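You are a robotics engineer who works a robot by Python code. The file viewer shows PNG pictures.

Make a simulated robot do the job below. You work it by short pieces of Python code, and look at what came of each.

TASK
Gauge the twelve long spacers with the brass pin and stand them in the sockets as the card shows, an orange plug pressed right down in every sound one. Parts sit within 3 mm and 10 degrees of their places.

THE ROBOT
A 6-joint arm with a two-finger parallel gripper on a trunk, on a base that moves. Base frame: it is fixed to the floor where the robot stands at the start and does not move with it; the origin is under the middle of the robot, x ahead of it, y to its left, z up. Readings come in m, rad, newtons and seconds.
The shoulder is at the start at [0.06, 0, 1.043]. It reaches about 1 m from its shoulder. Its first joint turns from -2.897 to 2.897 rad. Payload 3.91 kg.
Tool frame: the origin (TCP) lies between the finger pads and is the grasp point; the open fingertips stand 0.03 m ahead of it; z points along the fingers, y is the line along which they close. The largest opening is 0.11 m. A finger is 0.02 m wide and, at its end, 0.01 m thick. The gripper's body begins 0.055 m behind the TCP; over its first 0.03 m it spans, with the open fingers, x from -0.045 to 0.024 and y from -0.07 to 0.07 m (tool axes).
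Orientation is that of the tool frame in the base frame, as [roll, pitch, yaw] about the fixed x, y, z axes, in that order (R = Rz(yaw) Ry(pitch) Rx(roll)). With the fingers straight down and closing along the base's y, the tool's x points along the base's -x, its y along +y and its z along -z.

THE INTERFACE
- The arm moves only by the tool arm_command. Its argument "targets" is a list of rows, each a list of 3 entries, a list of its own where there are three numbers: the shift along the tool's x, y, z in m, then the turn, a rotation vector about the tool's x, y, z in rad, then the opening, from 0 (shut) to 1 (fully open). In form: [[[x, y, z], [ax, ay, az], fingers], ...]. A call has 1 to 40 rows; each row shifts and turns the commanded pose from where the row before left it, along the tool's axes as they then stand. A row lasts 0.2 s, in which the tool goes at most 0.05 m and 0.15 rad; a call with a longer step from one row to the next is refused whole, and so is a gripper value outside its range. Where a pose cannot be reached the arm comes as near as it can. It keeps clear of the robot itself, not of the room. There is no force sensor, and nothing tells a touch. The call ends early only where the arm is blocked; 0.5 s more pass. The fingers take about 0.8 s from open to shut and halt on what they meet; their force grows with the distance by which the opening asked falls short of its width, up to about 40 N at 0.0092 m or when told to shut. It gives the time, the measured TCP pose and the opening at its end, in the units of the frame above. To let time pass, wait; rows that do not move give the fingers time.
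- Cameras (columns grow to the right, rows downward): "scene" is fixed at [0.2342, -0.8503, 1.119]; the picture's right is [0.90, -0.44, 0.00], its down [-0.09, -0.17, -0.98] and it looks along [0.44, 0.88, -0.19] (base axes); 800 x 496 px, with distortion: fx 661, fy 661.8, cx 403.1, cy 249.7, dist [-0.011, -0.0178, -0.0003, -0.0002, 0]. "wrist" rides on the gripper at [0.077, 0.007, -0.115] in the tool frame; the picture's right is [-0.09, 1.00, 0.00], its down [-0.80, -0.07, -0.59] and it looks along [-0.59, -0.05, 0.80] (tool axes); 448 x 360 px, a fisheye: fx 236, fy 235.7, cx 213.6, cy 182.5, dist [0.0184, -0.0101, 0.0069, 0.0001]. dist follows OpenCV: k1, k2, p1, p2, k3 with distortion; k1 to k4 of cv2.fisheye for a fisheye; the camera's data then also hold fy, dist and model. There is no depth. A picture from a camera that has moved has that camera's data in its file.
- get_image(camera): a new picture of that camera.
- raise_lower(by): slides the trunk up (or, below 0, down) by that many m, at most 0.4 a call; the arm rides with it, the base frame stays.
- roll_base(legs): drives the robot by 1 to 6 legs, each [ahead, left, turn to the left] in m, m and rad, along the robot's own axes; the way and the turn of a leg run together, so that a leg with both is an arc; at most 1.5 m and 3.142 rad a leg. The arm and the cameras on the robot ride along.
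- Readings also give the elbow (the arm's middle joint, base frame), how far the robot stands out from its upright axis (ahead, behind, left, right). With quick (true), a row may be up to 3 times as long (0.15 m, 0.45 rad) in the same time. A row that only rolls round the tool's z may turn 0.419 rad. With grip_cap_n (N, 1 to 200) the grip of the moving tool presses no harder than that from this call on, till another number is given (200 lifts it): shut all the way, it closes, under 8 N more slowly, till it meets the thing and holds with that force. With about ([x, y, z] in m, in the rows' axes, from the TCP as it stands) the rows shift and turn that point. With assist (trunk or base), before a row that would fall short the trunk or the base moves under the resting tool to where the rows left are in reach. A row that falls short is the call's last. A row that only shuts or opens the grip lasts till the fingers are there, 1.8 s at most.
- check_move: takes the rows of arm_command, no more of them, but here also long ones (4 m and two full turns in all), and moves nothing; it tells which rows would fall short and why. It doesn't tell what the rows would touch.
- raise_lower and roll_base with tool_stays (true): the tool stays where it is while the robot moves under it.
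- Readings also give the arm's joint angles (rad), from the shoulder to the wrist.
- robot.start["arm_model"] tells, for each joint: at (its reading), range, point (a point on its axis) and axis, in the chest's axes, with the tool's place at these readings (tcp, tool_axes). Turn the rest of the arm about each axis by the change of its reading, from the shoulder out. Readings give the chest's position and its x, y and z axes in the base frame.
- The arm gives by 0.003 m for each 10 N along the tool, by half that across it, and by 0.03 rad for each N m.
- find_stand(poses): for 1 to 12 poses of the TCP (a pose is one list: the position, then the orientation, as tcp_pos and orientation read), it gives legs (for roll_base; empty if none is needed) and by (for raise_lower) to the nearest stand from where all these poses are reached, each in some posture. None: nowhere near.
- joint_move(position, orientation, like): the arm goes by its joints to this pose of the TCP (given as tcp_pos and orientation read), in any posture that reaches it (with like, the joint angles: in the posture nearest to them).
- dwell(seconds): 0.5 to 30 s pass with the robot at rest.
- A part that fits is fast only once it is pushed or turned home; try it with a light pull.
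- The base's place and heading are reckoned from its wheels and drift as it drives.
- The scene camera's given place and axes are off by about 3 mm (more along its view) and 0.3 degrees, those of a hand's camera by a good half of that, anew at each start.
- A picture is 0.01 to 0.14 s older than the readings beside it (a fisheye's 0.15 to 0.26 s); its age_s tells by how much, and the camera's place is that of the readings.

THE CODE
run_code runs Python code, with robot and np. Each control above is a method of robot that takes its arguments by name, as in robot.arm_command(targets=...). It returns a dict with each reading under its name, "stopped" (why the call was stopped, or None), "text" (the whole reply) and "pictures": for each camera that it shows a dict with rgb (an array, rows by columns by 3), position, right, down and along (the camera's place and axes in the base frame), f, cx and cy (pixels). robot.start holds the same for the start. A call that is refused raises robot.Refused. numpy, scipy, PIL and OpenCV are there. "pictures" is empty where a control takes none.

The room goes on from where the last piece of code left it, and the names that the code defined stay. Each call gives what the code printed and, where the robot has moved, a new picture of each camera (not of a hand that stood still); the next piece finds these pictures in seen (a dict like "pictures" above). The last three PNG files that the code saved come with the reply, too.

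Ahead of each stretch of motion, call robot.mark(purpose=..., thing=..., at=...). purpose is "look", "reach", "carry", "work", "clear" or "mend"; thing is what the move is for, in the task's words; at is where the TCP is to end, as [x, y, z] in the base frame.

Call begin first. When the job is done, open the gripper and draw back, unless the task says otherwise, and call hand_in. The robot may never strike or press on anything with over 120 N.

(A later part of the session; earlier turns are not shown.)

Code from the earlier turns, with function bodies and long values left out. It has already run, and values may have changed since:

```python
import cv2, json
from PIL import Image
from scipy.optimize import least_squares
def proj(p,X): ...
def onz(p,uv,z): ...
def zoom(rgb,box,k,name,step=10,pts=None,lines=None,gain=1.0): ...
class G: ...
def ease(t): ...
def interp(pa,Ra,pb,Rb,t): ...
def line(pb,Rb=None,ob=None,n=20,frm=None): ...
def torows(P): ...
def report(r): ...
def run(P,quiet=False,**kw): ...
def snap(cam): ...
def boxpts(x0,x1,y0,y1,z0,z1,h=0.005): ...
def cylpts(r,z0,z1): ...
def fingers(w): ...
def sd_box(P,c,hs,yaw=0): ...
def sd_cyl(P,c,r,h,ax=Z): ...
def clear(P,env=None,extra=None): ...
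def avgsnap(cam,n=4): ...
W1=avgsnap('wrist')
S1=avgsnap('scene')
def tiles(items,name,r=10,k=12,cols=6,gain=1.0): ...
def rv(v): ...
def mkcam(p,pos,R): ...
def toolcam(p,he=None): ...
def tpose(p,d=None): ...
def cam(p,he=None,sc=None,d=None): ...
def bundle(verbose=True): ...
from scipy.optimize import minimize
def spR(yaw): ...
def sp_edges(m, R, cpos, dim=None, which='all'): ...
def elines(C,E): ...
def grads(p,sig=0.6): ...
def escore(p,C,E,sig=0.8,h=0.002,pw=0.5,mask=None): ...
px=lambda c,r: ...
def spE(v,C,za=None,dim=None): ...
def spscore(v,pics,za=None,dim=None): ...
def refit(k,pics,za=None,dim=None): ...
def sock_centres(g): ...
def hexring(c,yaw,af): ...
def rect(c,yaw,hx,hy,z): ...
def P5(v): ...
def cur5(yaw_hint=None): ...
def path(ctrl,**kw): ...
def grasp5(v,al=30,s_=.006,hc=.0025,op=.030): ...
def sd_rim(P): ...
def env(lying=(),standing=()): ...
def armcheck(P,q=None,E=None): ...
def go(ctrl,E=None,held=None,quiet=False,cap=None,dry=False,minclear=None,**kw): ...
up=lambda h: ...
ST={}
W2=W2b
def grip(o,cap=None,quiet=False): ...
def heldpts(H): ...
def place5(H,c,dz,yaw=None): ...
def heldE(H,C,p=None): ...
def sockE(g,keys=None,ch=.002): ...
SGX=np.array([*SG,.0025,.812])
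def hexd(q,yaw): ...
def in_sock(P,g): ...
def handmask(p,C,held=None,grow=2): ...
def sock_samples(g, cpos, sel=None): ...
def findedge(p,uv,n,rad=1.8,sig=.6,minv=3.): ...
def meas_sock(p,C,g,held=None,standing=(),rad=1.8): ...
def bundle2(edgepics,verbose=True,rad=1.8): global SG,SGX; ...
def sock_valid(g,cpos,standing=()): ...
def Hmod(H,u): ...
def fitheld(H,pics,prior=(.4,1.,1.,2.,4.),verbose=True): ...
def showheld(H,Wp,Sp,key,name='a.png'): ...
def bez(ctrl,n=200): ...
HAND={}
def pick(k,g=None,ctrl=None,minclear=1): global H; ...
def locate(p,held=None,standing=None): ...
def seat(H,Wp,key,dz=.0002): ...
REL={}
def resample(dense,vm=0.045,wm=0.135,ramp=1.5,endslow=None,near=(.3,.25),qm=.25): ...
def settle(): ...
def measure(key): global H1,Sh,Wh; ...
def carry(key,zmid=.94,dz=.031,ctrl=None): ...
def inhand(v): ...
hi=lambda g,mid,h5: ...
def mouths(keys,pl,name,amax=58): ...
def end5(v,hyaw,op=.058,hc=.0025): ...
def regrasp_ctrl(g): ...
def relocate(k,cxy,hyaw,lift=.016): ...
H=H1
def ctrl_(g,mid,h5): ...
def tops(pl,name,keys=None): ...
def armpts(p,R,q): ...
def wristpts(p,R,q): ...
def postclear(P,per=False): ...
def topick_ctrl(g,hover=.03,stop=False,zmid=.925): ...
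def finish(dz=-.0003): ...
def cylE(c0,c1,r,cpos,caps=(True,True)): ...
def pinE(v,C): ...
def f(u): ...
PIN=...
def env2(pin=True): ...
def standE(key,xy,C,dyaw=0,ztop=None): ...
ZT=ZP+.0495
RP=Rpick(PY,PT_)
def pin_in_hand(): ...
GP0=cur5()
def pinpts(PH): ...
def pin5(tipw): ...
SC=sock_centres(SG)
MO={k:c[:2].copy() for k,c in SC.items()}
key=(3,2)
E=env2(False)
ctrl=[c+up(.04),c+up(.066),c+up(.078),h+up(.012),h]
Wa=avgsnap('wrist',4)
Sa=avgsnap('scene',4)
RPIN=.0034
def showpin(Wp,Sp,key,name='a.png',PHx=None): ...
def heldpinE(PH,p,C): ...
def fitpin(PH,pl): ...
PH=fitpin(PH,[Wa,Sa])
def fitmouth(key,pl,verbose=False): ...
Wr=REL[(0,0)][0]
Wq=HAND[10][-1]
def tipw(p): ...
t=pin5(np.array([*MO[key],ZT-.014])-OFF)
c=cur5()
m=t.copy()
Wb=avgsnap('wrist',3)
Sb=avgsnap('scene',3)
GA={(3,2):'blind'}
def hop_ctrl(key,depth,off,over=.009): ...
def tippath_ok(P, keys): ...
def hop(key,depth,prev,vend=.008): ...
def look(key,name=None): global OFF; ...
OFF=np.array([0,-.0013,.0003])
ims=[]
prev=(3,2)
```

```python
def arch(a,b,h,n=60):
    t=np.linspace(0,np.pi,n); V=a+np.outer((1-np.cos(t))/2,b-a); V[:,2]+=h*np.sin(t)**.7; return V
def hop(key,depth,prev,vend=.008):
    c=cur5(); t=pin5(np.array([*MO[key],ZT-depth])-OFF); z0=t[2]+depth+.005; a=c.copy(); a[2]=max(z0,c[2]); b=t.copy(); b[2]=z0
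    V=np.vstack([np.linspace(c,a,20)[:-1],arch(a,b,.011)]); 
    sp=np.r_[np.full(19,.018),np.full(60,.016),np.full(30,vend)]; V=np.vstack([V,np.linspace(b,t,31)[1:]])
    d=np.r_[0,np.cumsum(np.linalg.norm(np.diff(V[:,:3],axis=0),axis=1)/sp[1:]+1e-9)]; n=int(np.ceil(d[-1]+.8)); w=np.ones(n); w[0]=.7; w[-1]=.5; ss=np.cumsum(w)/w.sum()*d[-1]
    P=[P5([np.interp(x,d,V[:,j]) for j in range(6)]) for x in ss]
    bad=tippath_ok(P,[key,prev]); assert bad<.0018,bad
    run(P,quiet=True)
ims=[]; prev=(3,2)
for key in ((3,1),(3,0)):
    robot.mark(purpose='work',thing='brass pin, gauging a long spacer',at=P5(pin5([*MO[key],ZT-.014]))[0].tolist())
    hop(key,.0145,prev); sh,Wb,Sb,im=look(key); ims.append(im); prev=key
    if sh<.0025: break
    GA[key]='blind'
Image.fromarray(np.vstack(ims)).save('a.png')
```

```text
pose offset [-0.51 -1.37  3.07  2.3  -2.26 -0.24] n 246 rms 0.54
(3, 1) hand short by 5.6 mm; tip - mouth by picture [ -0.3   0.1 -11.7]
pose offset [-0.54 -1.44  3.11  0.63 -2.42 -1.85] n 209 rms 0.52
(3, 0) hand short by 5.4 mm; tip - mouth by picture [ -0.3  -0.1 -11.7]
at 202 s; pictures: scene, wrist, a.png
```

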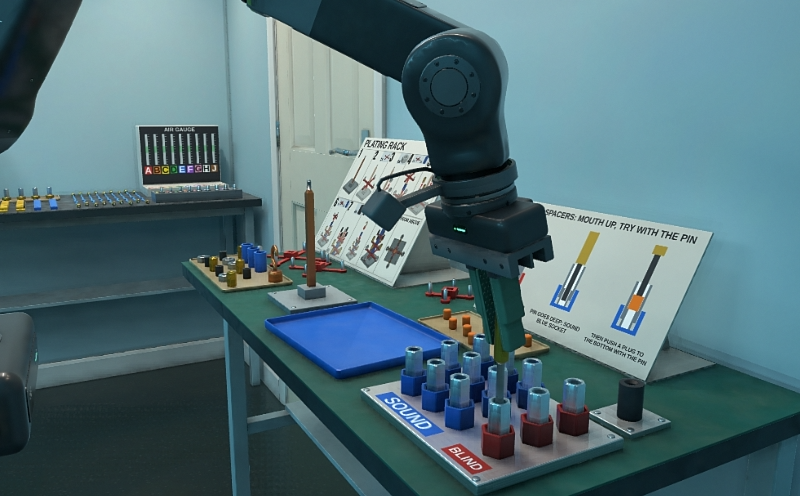

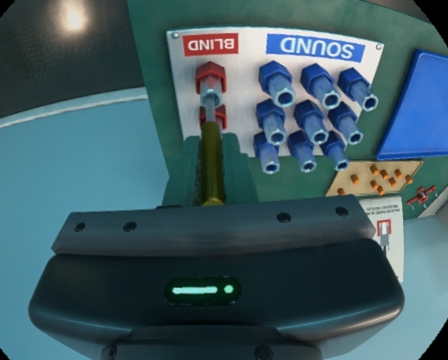

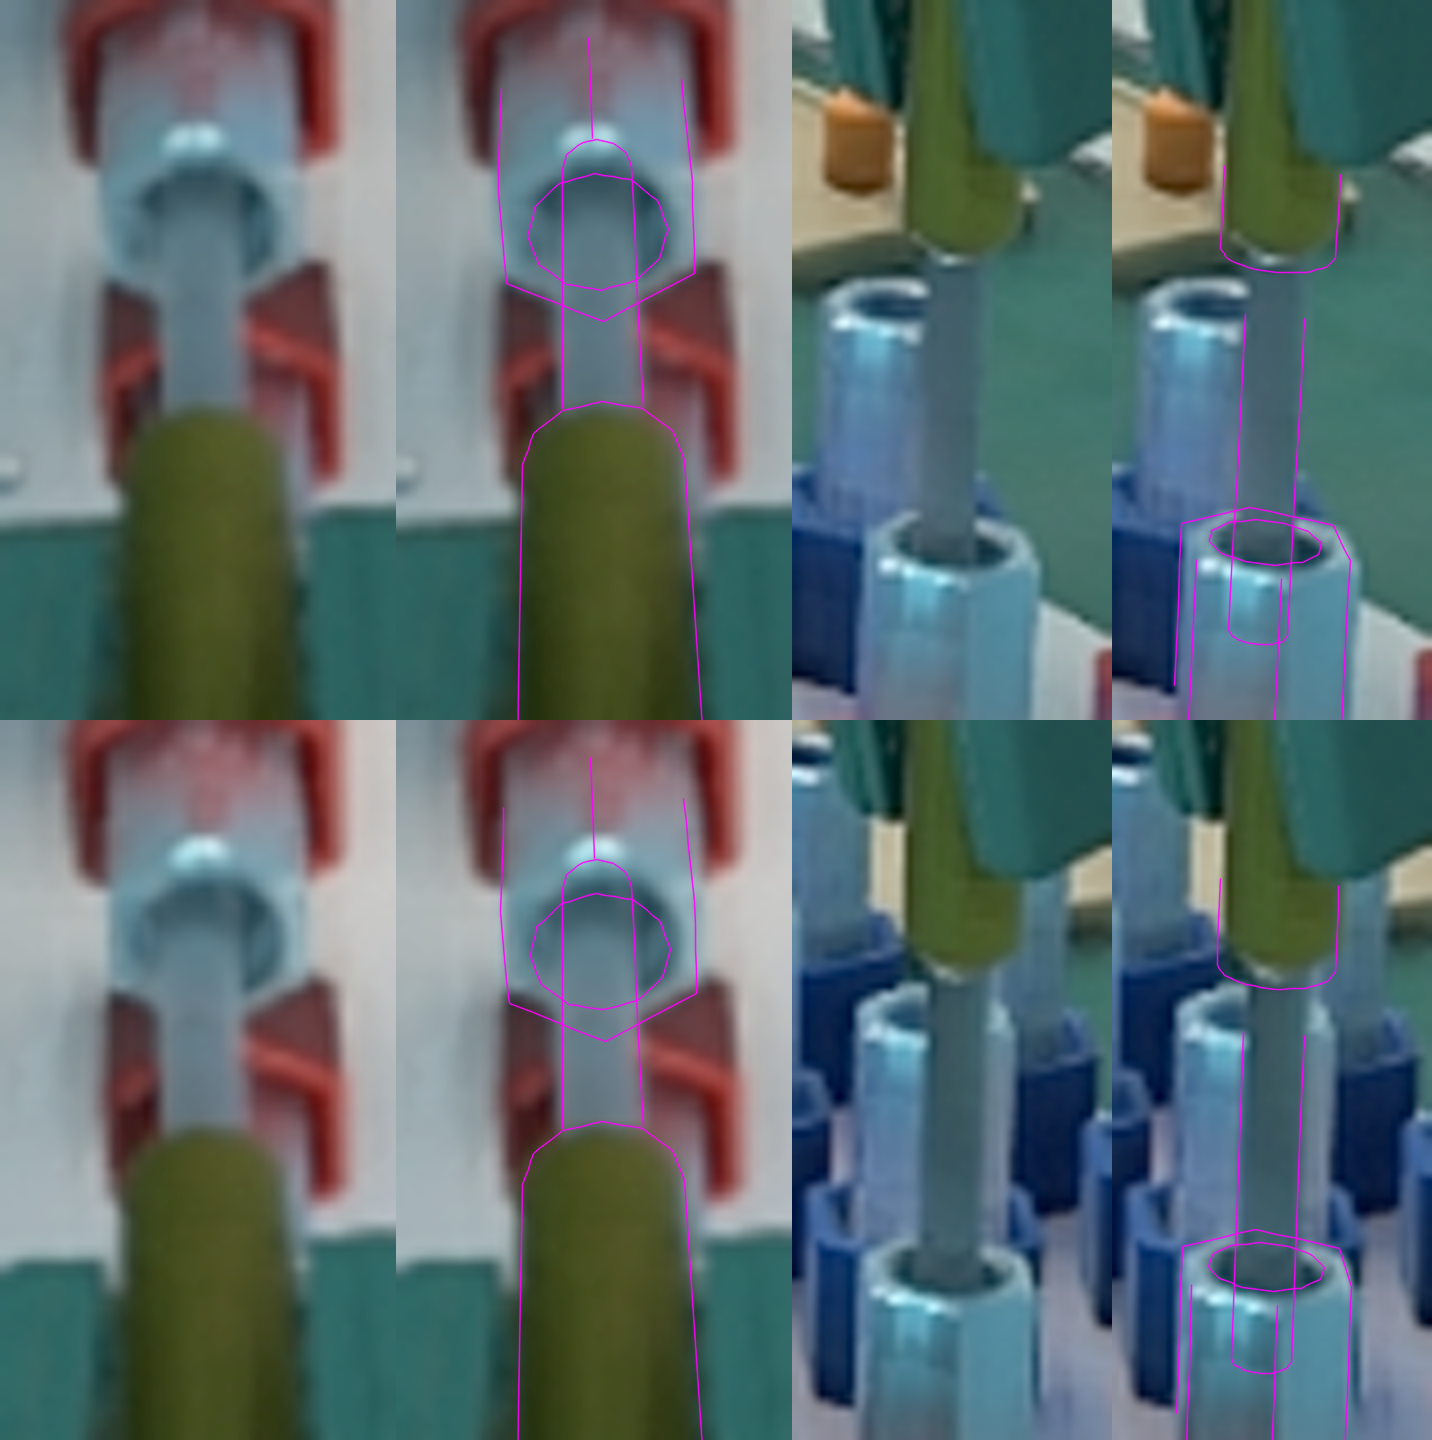

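```python
def locate(p,held=None,standing=None,z0=None,verbose=True):
    d0=np.zeros(6); sg=np.array([.0008,.0008,.0006,.0025,.0025,.0025])
    if z0 is not None: d0[2]=z0; sg[2]=.0015
    p['d']=d0.copy(); A=sock_samples(SGX,None)[0]; standing=list(ST) if standing is None else standing
    for rad in(2.2,1.3):
        idx,q,n=meas_sock(p,cam(p),SGX,held,standing,rad)
        f=lambda d:np.r_[np.einsum('ij,ij->i',proj(cam(p,d=d),A[idx])-q,n)/.7,(d-d0)/sg]
        o=least_squares(f,p['d'],x_scale=.001,loss='soft_l1',f_scale=1.5); p['d']=o.x
    if verbose: print('pose offset',np.round(o.x*1000,2),'n',len(idx),'rms',round(o.fun[:-6].std()*.7,2))
def look(key,name=None):
    sh=G.last['tcp_pos'][2]-G.cp[2]
    Wb=avgsnap('wrist',2);Sb=avgsnap('scene',2); locate(Wb,pinpts(PH),z0=sh,verbose=False); Sb['d']=Wb['d']; Wb['hp']=Sb['hp']=pinpts(PH)
    e=(tipw(Wb)-[*MO[key],ZT])*1000
    print(key,'hand short by %.1f mm;'%(sh*1000),'tip - mouth by picture',np.round(e,1))
    return sh,Wb,Sb,showpin(Wb,Sb,key,name)
GP_={}
def gauge(key,prev):
    global OFF
    robot.mark(purpose='work',thing='brass pin, gauging a long spacer',at=P5(pin5([*MO[key],ZT-.041]))[0].tolist())
    hop(key,.0145,prev); sh,Wb,Sb,im=look(key); GP_[key]=[Wb,Sb]
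    if sh>.0028: GA[key]='blind?'; return False,[im]
    e=tipw(Wb)[:2]-MO[key]; OFF[:2]+=.6*np.clip(e,-.001,.001)
    t=pin5(np.array([*MO[key],ZT-.041])-OFF); m=t.copy(); m[2]=cur5()[2]-.006
    go([m,t],vm=.009,ramp=1,quiet=True,near=(1,1)); sh,Wb,Sb,im2=look(key)
    GA[key]='sound' if sh<.003 else 'deep, caught %.1f'%(sh*1000); return sh<.003,[im,im2]
ok,ims=gauge((2,0),(3,0)); Image.fromarray(np.vstack(ims)).save('a.png'); print(GA,OFF)
```

```text
(2, 0) hand short by 0.0 mm; tip - mouth by picture [ -0.7   0.2 -12.7]
(2, 0) hand short by -0.1 mm; tip - mouth by picture [ -0.4  -0.2 -40.9]
{(3, 2): 'blind', (3, 1): 'blind', (3, 0): 'blind', (2, 0): 'sound'} [-0.0004 -0.0012  0.0003]
at 205 s; pictures: scene, wrist, a.png
```

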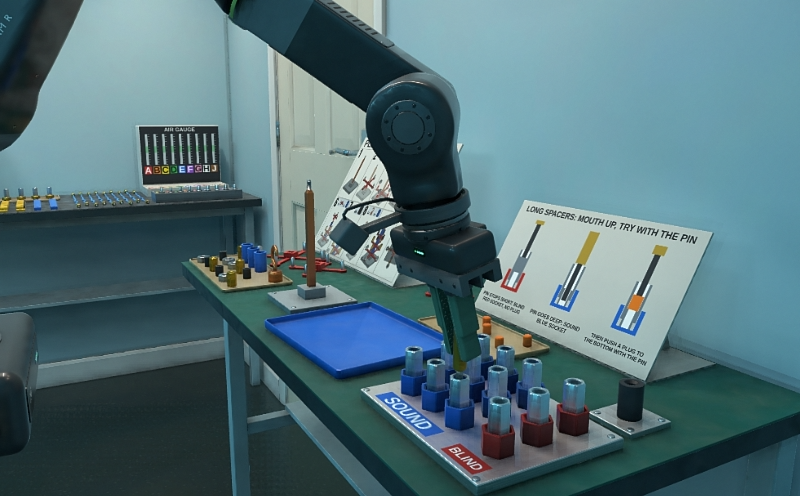

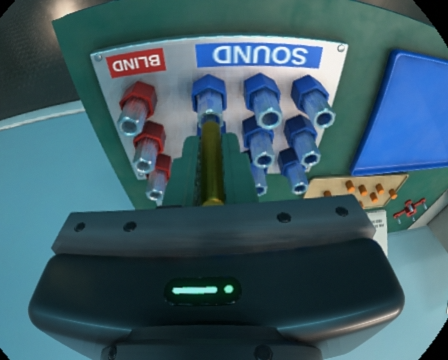

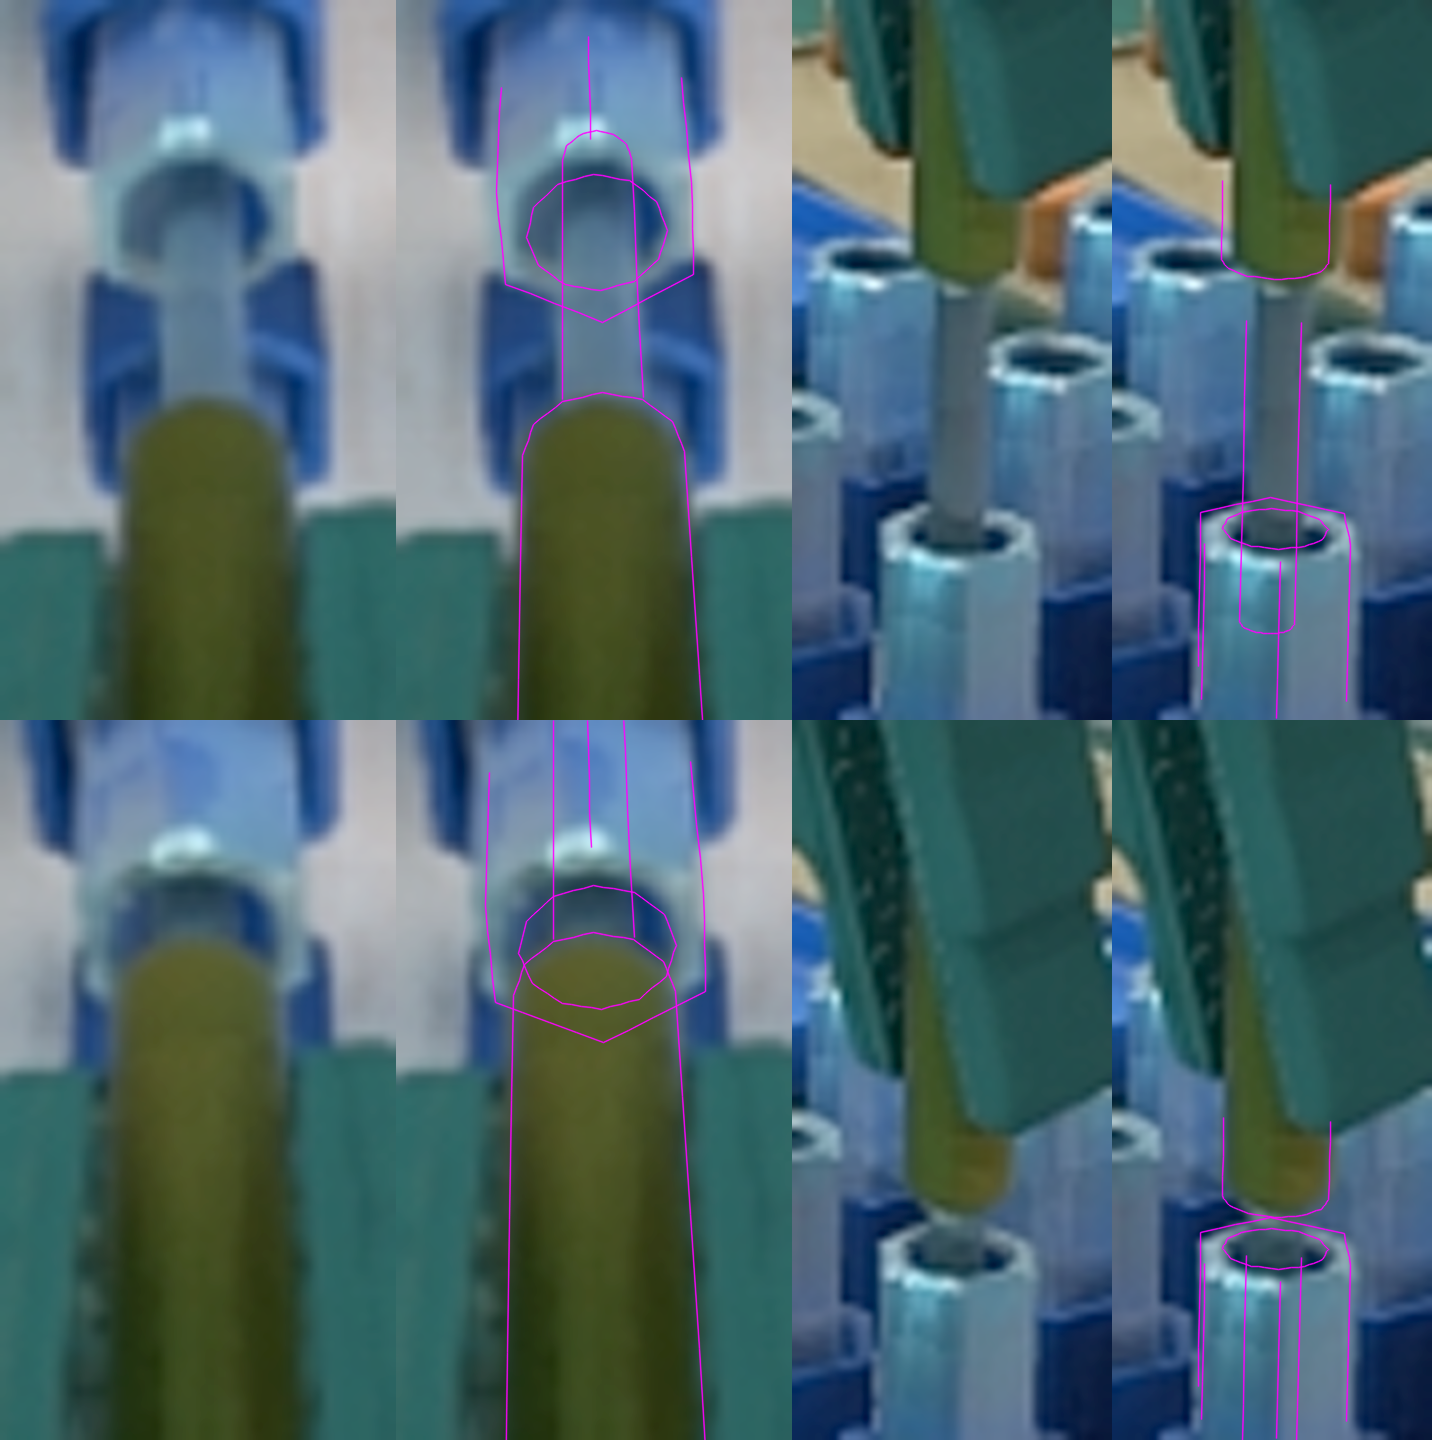

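```python
for k in SC: MO[k]=SC[k][:2]+.4*(MO[k]-SC[k][:2])+[-.0003,0]
prev=(2,0); ims=[]
for key in ((1,0),(0,0),(0,1),(0,2)):
    ok,im=gauge(key,prev); prev=key; ims.append(np.hstack([i[:,np.r_[396:792,1112:1432]] for i in im]))
    if not ok: break
Image.fromarray(cv2.resize(np.vstack([np.hstack(ims[:2]),np.hstack(ims[2:])]) if len(ims)==4 else ims[-1],None,fx=.6,fy=.6,interpolation=cv2.INTER_AREA)).save('a.png'); print(GA,OFF)
```

```text
(1, 0) hand short by 0.0 mm; tip - mouth by picture [ -0.5  -0.  -14.3]
(1, 0) hand short by 0.4 mm; tip - mouth by picture [  0.7   0.1 -39.2]
(0, 0) hand short by 0.5 mm; tip - mouth by picture [ -0.1   0.8 -12.5]
(0, 0) hand short by -1.3 mm; tip - mouth by picture [  0.7  -0.4 -41.5]
(0, 1) hand short by 0.5 mm; tip - mouth by picture [  0.1  -0.1 -13.5]
(0, 1) hand short by 0.2 mm; tip - mouth by picture [  0.8  -0.5 -41.5]
(0, 2) hand short by -0.4 mm; tip - mouth by picture [  0.5   0.9 -15.2]
(0, 2) hand short by 0.2 mm; tip - mouth by picture [  1.1  -0.8 -41.5]
{(3, 2): 'blind', (3, 1): 'blind', (3, 0): 'blind', (2, 0): 'sound', (1, 0): 'sound', (0, 0): 'sound', (0, 1): 'sound', (0, 2): 'sound'} [-0.0004 -0.0002  0.0003]
at 219 s; pictures: scene, wrist, a.png
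```

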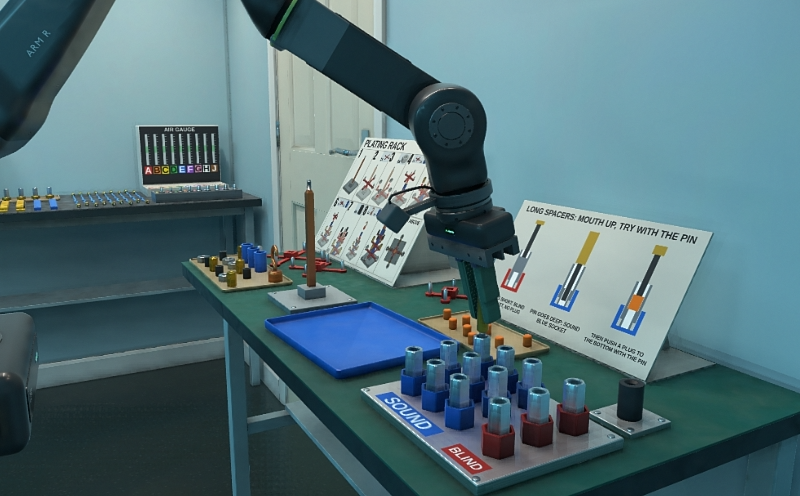

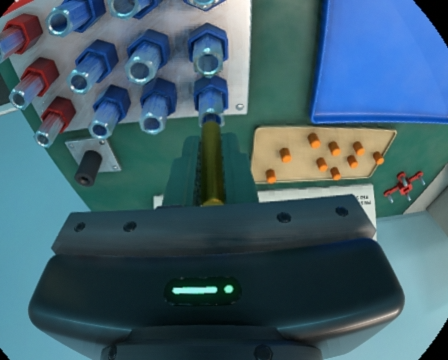

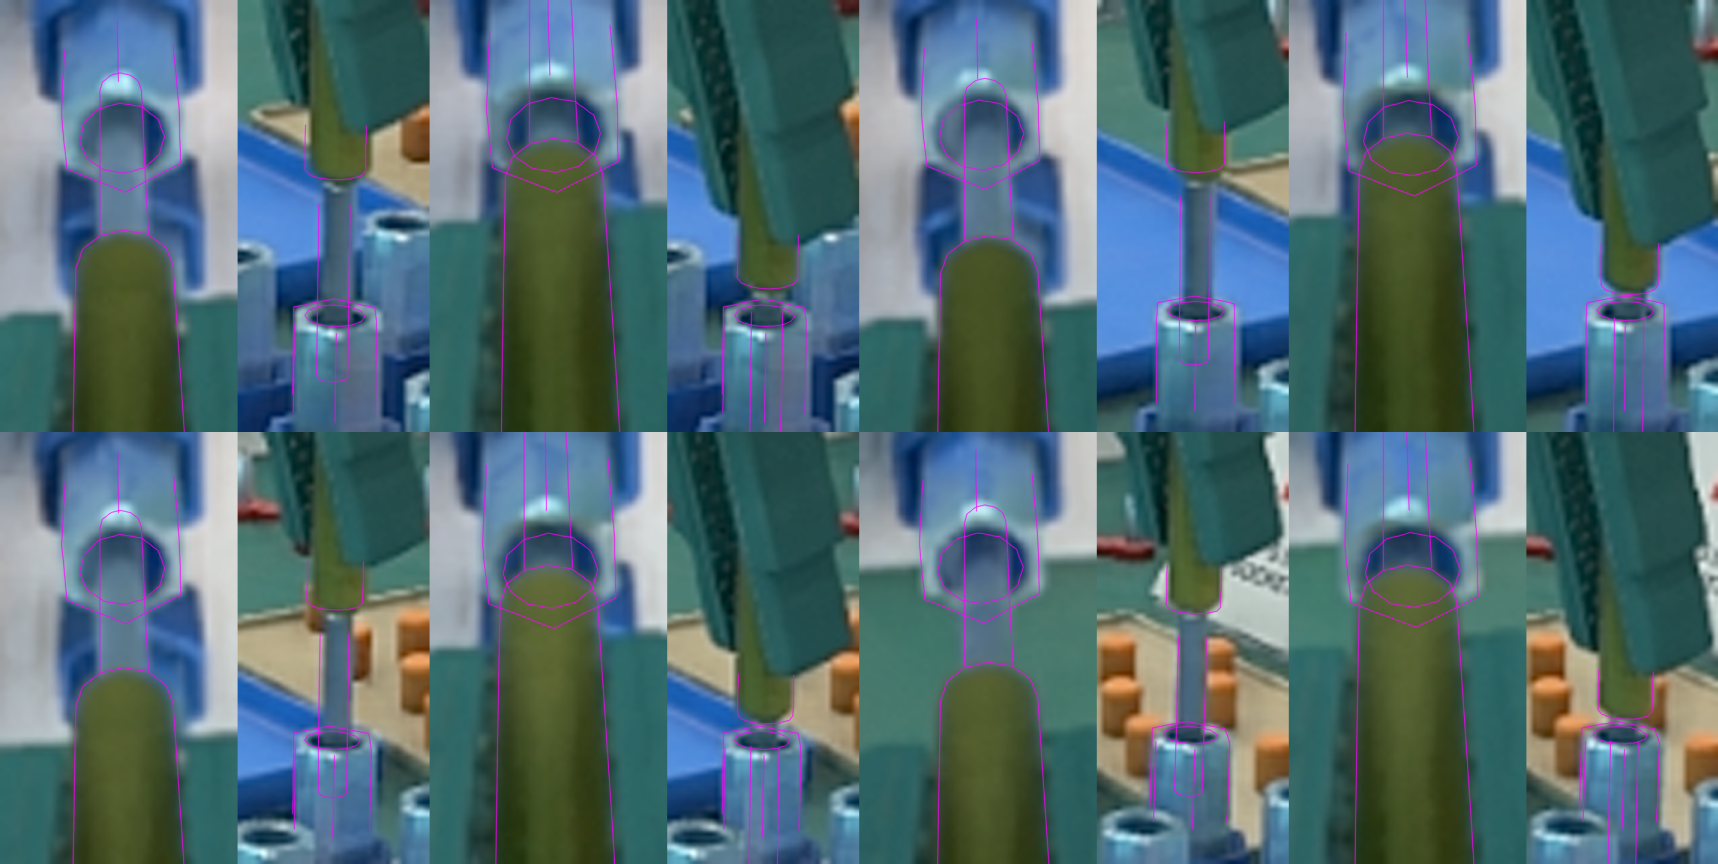

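```python
OFF[:2]=[.0003,-.0009]
def gauge(key,prev):
    robot.mark(purpose='work',thing='brass pin, gauging a long spacer',at=P5(pin5([*MO[key],ZT-.041]))[0].tolist())
    hop(key,.0145,prev); sh,Wb,Sb,im=look(key); GP_[key]=[Wb,Sb]
    if sh>.0028: GA[key]='blind?'; return False,[im]
    t=pin5(np.array([*MO[key],ZT-.041])-OFF)
    go([t],vm=.009,ramp=1,quiet=True,near=(1,1)); sh,Wb,Sb,im2=look(key); GP_[key]+=[Wb,Sb]
    OFF[:2]+=.4*np.clip(tipw(Wb)[:2]-MO[key],-.001,.001)
    GA[key]='sound' if sh<.003 else 'deep, caught %.1f'%(sh*1000); return sh<.003,[im,im2]
ims=[]
for key in ((1,2),(1,1),(2,1),(2,2)):
    ok,im=gauge(key,prev); prev=key; ims.append(np.hstack([i[:,np.r_[396:792,1112:1432]] for i in im]))
    if not ok: break
Image.fromarray(cv2.resize(np.vstack([np.hstack(ims[:2]),np.hstack(ims[2:])]) if len(ims)==4 else ims[-1],None,fx=.6,fy=.6,interpolation=cv2.INTER_AREA)).save('a.png'); print(GA,OFF)
```

```text
(1, 2) hand short by 1.0 mm; tip - mouth by picture [  0.2  -0.5 -14. ]
(1, 2) hand short by 0.8 mm; tip - mouth by picture [  0.1  -0.2 -40.1]
(1, 1) hand short by 0.3 mm; tip - mouth by picture [ -0.8  -0.2 -13.8]
(1, 1) hand short by 10.4 mm; tip - mouth by picture [ -0.3  -0.3 -30.5]
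{(3, 2): 'blind', (3, 1): 'blind', (3, 0): 'blind', (2, 0): 'sound', (1, 0): 'sound', (0, 0): 'sound', (0, 1): 'sound', (0, 2): 'sound', (1, 2): 'sound', (1, 1): 'deep, caught 10.4'} [ 0.0002 -0.0011  0.0003]
at 226 s; pictures: scene, wrist, a.png
```

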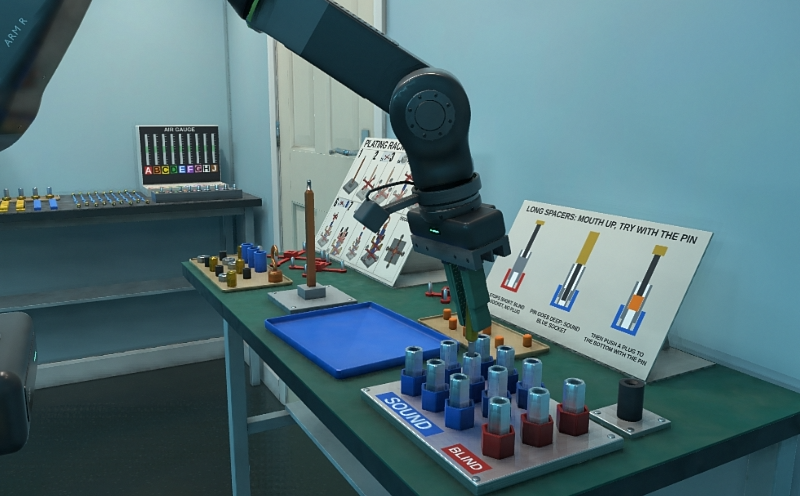

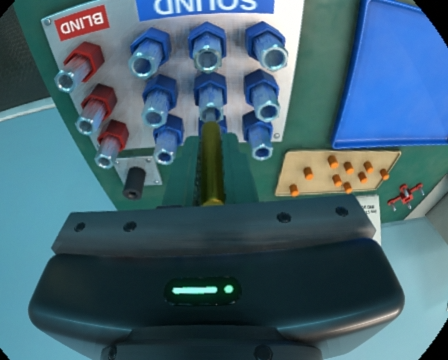

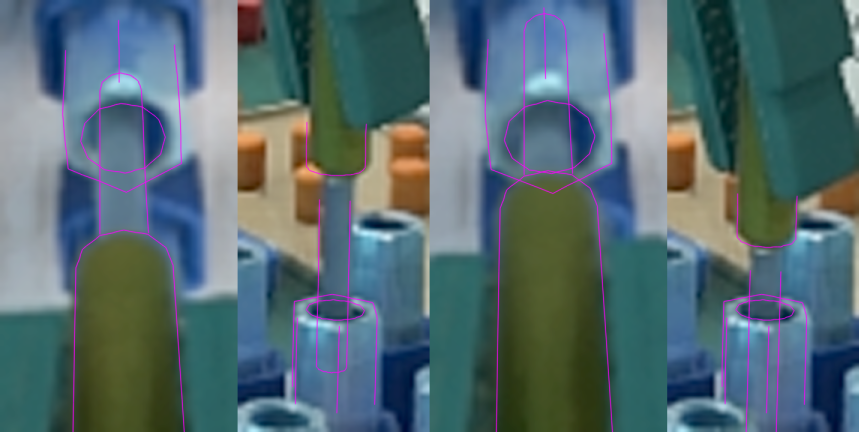

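```python
key=(1,1)
def closeups(items,name):
    T=[]
    for p,k in items:
        C=cam(p); u,v=proj(C,[*MO[k],ZT])[0]
        if p['model']=='fisheye': T.append(zoom(p['rgb'],(round(u)-18,round(v)-30,round(u)+18,round(v)+25),11,None,step=0,gain=1.2,pts=[(u,v),proj(C,SC[k])[0]]))
        else: T.append(zoom(p['rgb'],(round(u)-18,round(v)-25,round(u)+18,round(v)+30),11,None,step=0,gain=1.2,pts=[(u,v),proj(C,SC[k])[0]]))
    n=len(T)//2; Image.fromarray(np.vstack([np.hstack(T[:n]),np.hstack(T[n:])])).save(name)
closeups([(GP_[(1,2)][0],(1,2)),(GP_[(1,2)][2],(1,2)),(GP_[key][0],key),(GP_[key][2],key),(GP_[(1,2)][1],(1,2)),(GP_[(1,2)][3],(1,2)),(GP_[key][1],key),(GP_[key][3],key)],'a.png')
print(GP_[key][2]['d']*1000,(MO[key]-SC[key][:2])*1000,(MO[(1,2)]-SC[(1,2)][:2])*1000); report(G.last)
```

```text
[-0.2463 -0.9129 10.8197 -4.0094 -2.6948 -1.3394] [-0.3544  0.1372] [-0.6232 -0.3222]
t 226.2 tcp [ 0.6058 -0.2761  0.9233] err mm [ 0.3 -2.1 10.4] rot err deg [-0.33 -0.39 -0.08] w 0.0132 q [ 0.4   0.85  1.28  0.17  0.78 -0.6 ] chest z 1.0431
at 226 s; pictures: a.png
```

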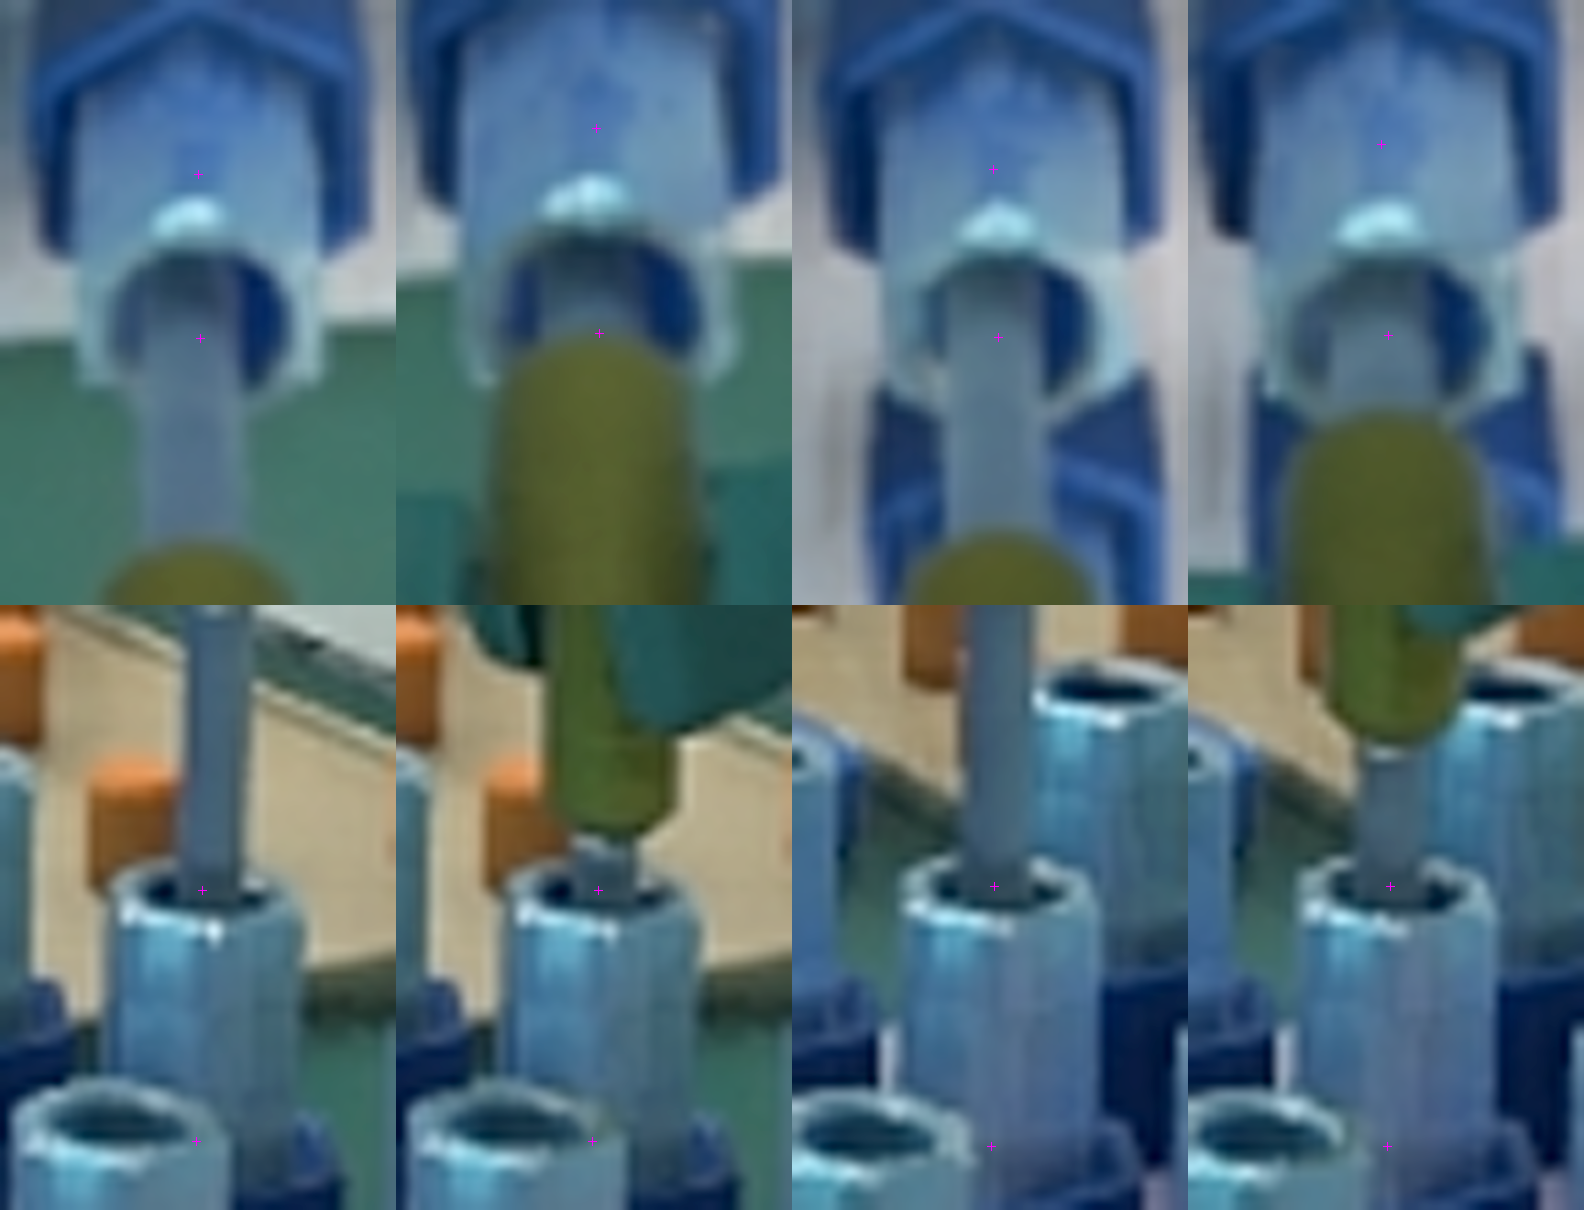

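```python
robot.mark(purpose='mend',thing='brass pin, caught on the step in the bore',at=P5(pin5([*MO[key],ZT-.041]))[0].tolist())
MO[key]=MO[key]+[.0006,.0002]; OFF[:2]=[-.0001,-.0012]
t=pin5(np.array([*MO[key],ZT-.041])-OFF); c=cur5()
P=[P5(c+up(.007)),P5(c+up(.014)),P5(t+up(.015)),P5(t+up(.012)),P5(t+up(.007)),P5(t+up(.002)),P5(t)]
run(P); sh,Wb,Sb,im=look(key,'a.png')
```

```text
t 228.1 tcp [ 0.6078 -0.2747  0.9131] err mm [ 1.2 -1.1  0.2] rot err deg [-0.31  0.02 -0.12] w 0.0132 q [ 0.4   0.86  1.29  0.17  0.76 -0.59] chest z 1.0421 
(1, 1) hand short by 0.2 mm; tip - mouth by picture [  0.8  -0.  -41.3]
at 228 s; pictures: scene, wrist, a.png
```

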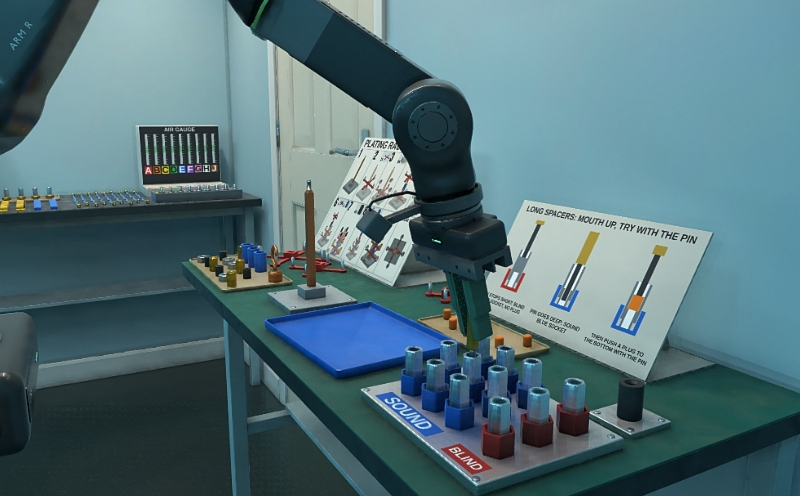

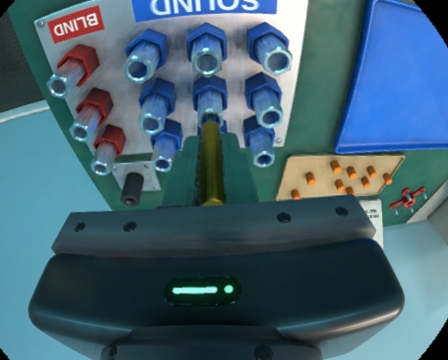

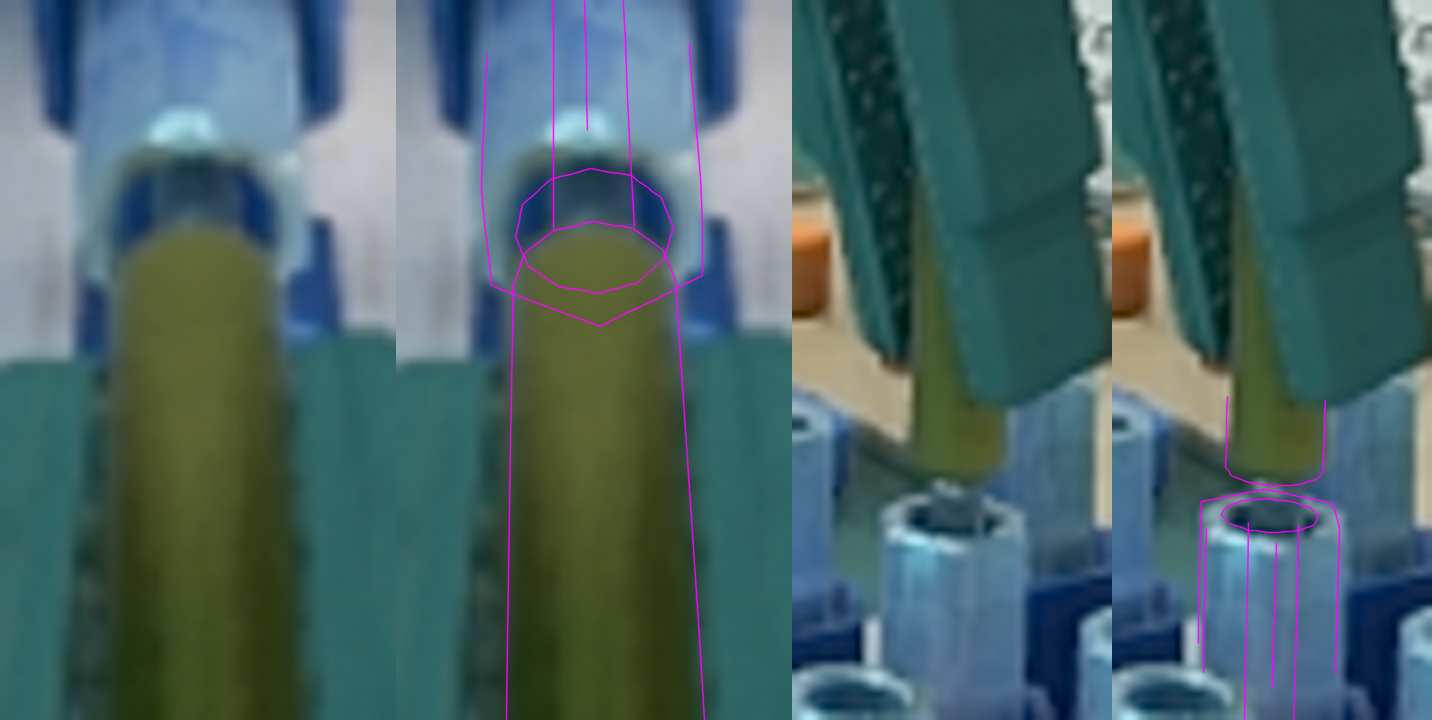

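```python
GA[(1,1)]='sound'; prev=(1,1); ims=[]
for key in ((2,1),(2,2)):
    OFF[:2]=[-.0002,-.0012]
    ok,im=gauge(key,prev); prev=key; ims.append(np.hstack([i[:,np.r_[396:792,1112:1432]] for i in im]))
    if not ok: break
Image.fromarray(cv2.resize(np.hstack(ims),None,fx=.6,fy=.6,interpolation=cv2.INTER_AREA)).save('a.png'); print(GA,OFF)
```

```text
(2, 1) hand short by 0.3 mm; tip - mouth by picture [  0.2  -0.4 -13.3]
(2, 1) hand short by 1.0 mm; tip - mouth by picture [  0.5   0.  -40.5]
(2, 2) hand short by 0.3 mm; tip - mouth by picture [  0.3   0.1 -12.8]
(2, 2) hand short by 1.2 mm; tip - mouth by picture [  0.   -0.1 -40.3]
{(3, 2): 'blind', (3, 1): 'blind', (3, 0): 'blind', (2, 0): 'sound', (1, 0): 'sound', (0, 0): 'sound', (0, 1): 'sound', (0, 2): 'sound', (1, 2): 'sound', (1, 1): 'sound', (2, 1): 'sound', (2, 2): 'sound'} [-0.0002 -0.0012  0.0003]
at 235 s; pictures: scene, wrist, a.png
```

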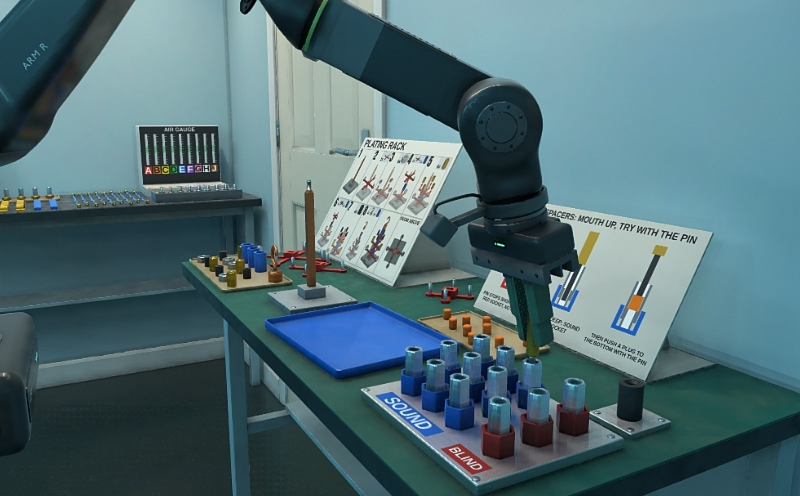

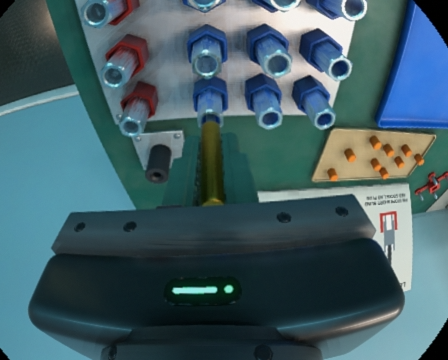

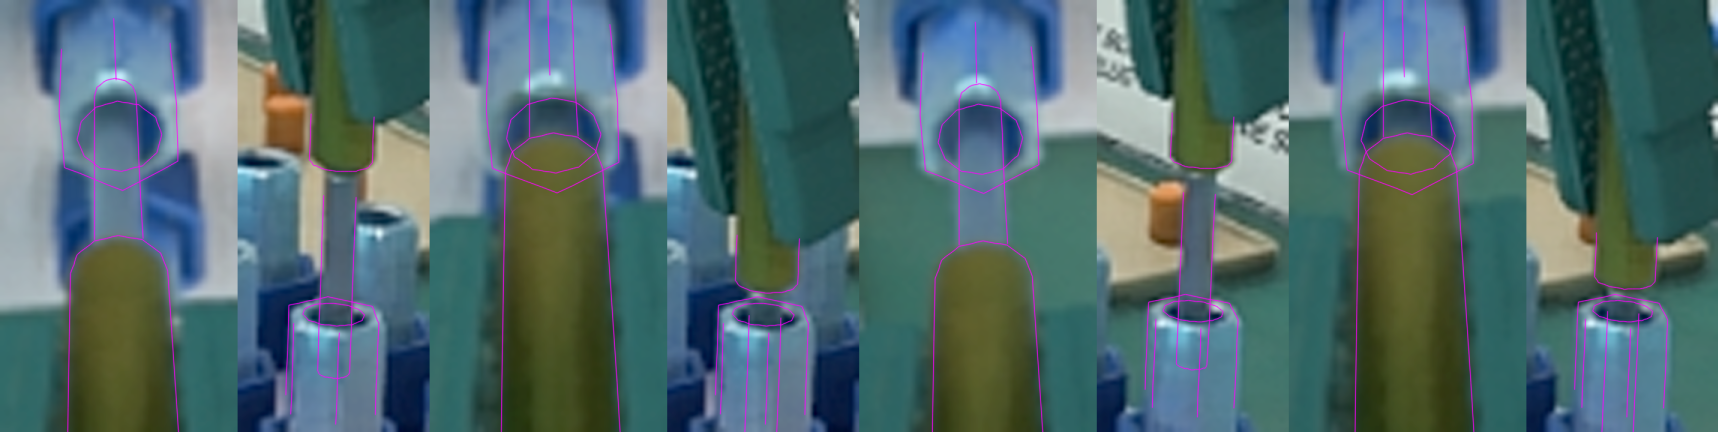

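```python
def pin_home():
    c=cur5(); t=GP0+[0,.0008,0,0,0,0]; ztip=(G.cp+G.cR@PH[0])[2]; a=c+up(ZT+.006-ztip); b=t+up(.052)
    V=np.vstack([np.linspace(c,a,20)[:-1],arch(a,b,.014),np.linspace(b,t,31)[1:]]); sp=np.r_[np.full(19,.018),np.full(60,.022),np.linspace(.016,.007,30)]
    d=np.r_[0,np.cumsum(np.linalg.norm(np.diff(V[:,:3],axis=0),axis=1)/sp[1:]+1e-9)]; n=int(np.ceil(d[-1]+.8)); w=np.ones(n); w[0]=.7; w[-1]=.5; ss=np.cumsum(w)/w.sum()*d[-1]
    P=[P5([np.interp(x,d,V[:,j]) for j in range(6)]) for x in ss]; print(np.round(np.array([p+R@PH[0] for p,R,o in P])*1000,1).tolist())
    robot.mark(purpose='carry',thing='brass pin back to its holder',at=P5(t)[0].tolist()); run(P)
    assert G.last['tcp_pos'][2]-G.cp[2]<.003
    robot.mark(purpose='clear',thing='brass pin',at=G.cp.tolist()); grip(.03,quiet=True); settle()
pin_home()
Wa=avgsnap('wrist',3);Sa=avgsnap('scene',3); locate(Wa); Sa['d']=Wa['d']
Image.fromarray(np.hstack([zoom(Wa['rgb'],(165,70,255,210),6,None,lines=elines(cam(Wa),pinE(PIN,cam(Wa))),gain=1.3),zoom(Sa['rgb'],(590,290,670,430),6,None,lines=elines(cam(Sa),pinE(PIN,cam(Sa))),gain=1.3)])).save('a.png')
CS=cam(S1)
PL={i+1:onz(CS,uv,.819)[0][:2] for i,uv in enumerate([(446.7,309.9),(452.5,318.7),(465.7,316.1),(486,317.1),(466.5,325.4),(486.5,324.1),(471.7,333.2),(498.7,337.2),(526.8,335.4)])}
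PD=np.array([.0061,.804,.8192])
def plugE(xy,C,pd=None): 
    pd=PD if pd is None else pd; return cylE(np.array([*xy,pd[1]]),np.array([*xy,pd[2]-.0004]),pd[0],C['position'])
pp=[S1,W1,W2,HAND[11][0],GP_[(0,2)][0],GP_[(2,2)][2],HAND[12][0]]
def visible(p,C,X):
    uv=proj(C,X)[0]; h,w=p['rgb'].shape[:2]
    return 10<uv[0]<w-10 and 10<uv[1]<h-10 and not handmask(p,C,None,6)[int(uv[1]),int(uv[0])]
CC=[cam(p) for p in pp]; VIS={k:[i for i in range(len(pp)) if visible(pp[i],CC[i],[*PL[k],.812])] for k in PL}
def plscore(k,xy,pd=None): return sum(np.divide(*escore(pp[i],CC[i],plugE(xy,CC[i],pd),sig=G.sig)) for i in VIS[k])
for G.sig in (1.3,.8,.8):
    for k in PL:
        o=minimize(lambda u:-plscore(k,PL[k]+u*.001),np.zeros(2),method='Nelder-Mead',options=dict(initial_simplex=np.vstack([np.zeros(2),np.eye(2)*.7]),xatol=.03,fatol=1e-4)); PL[k]=PL[k]+o.x*.001
    o=minimize(lambda u:-sum(plscore(k,PL[k],PD+u*.001) for k in PL),np.zeros(3),method='Nelder-Mead',options=dict(initial_simplex=np.vstack([np.zeros(3),np.eye(3)*.3]),xatol=.03,fatol=1e-3)); PD=PD+o.x*.001; print(PD)
print(PL,VIS)
T=[]
for p,C in zip(pp[:6],CC):
    uv=proj(C,[[*x,.812] for x in PL.values()]); c=np.clip((uv.min(0)+uv.max(0))/2,[75,50],[p['rgb'].shape[1]-75,400]).astype(int)
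    T.append(zoom(p['rgb'],(c[0]-75,c[1]-50,c[0]+75,c[1]+50),5,None,lines=sum([elines(C,plugE(x,C)) for x in PL.values()],[]),step=0))
Image.fromarray(np.vstack([np.hstack(T[i:i+2]) for i in(0,2,4)])).save('b.png')
```

```text
[[657.4, -316.9, 831.8], [657.4, -316.9, 849.0], [657.4, -316.9, 866.6], [670.3, -326.0, 876.5], [687.5, -338.1, 876.8], [704.7, -350.2, 875.0], [721.6, -362.1, 871.5], [737.8, -373.5, 864.7], [741.9, -376.4, 848.8], [741.9, -376.4, 835.8], [741.9, -376.4, 824.9], [741.9, -376.4, 815.6], [741.9, -376.4, 807.8], [741.9, -376.4, 804.4]]
t 238.5 tcp [ 0.74   -0.3791  0.8982] err mm [ 1.3 -1.7  0.6] rot err deg [-0.2   0.03 -0.09] w 0.0132 q [ 0.46  1.23  0.55  0.15  1.13 -0.59] chest z 1.0421 
pose offset [ 0.4  -1.09  0.53  0.49  0.16  0.33] n 27 rms 0.44
[0.0058 0.8042 0.8189]
[0.0058 0.8042 0.8192]
[0.0058 0.8042 0.8192]
{1: array([0.7425, 0.0088]), 2: array([ 0.7261, -0.0362]), 3: array([ 0.7511, -0.0339]), 4: array([ 0.7767, -0.0507]), 5: array([ 0.728 , -0.0734]), 6: array([ 0.7575, -0.0806]), 7: array([ 0.7164, -0.1061]), 8: array([ 0.7405, -0.1369]), 9: array([ 0.7807, -0.1475])} {1: [0, 1, 2, 3, 4, 5, 6], 2: [0, 1, 2, 3, 4, 5, 6], 3: [0, 1, 2, 3, 4, 5, 6], 4: [0, 1, 2, 3, 4, 5, 6], 5: [0, 1, 2, 3, 4, 5, 6], 6: [0, 1, 2, 3, 4, 5, 6], 7: [0, 2, 3, 4, 5], 8: [0, 2, 4, 5], 9: [0, 4, 5]}
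at 240 s; pictures: scene, wrist, a.png, b.png
```

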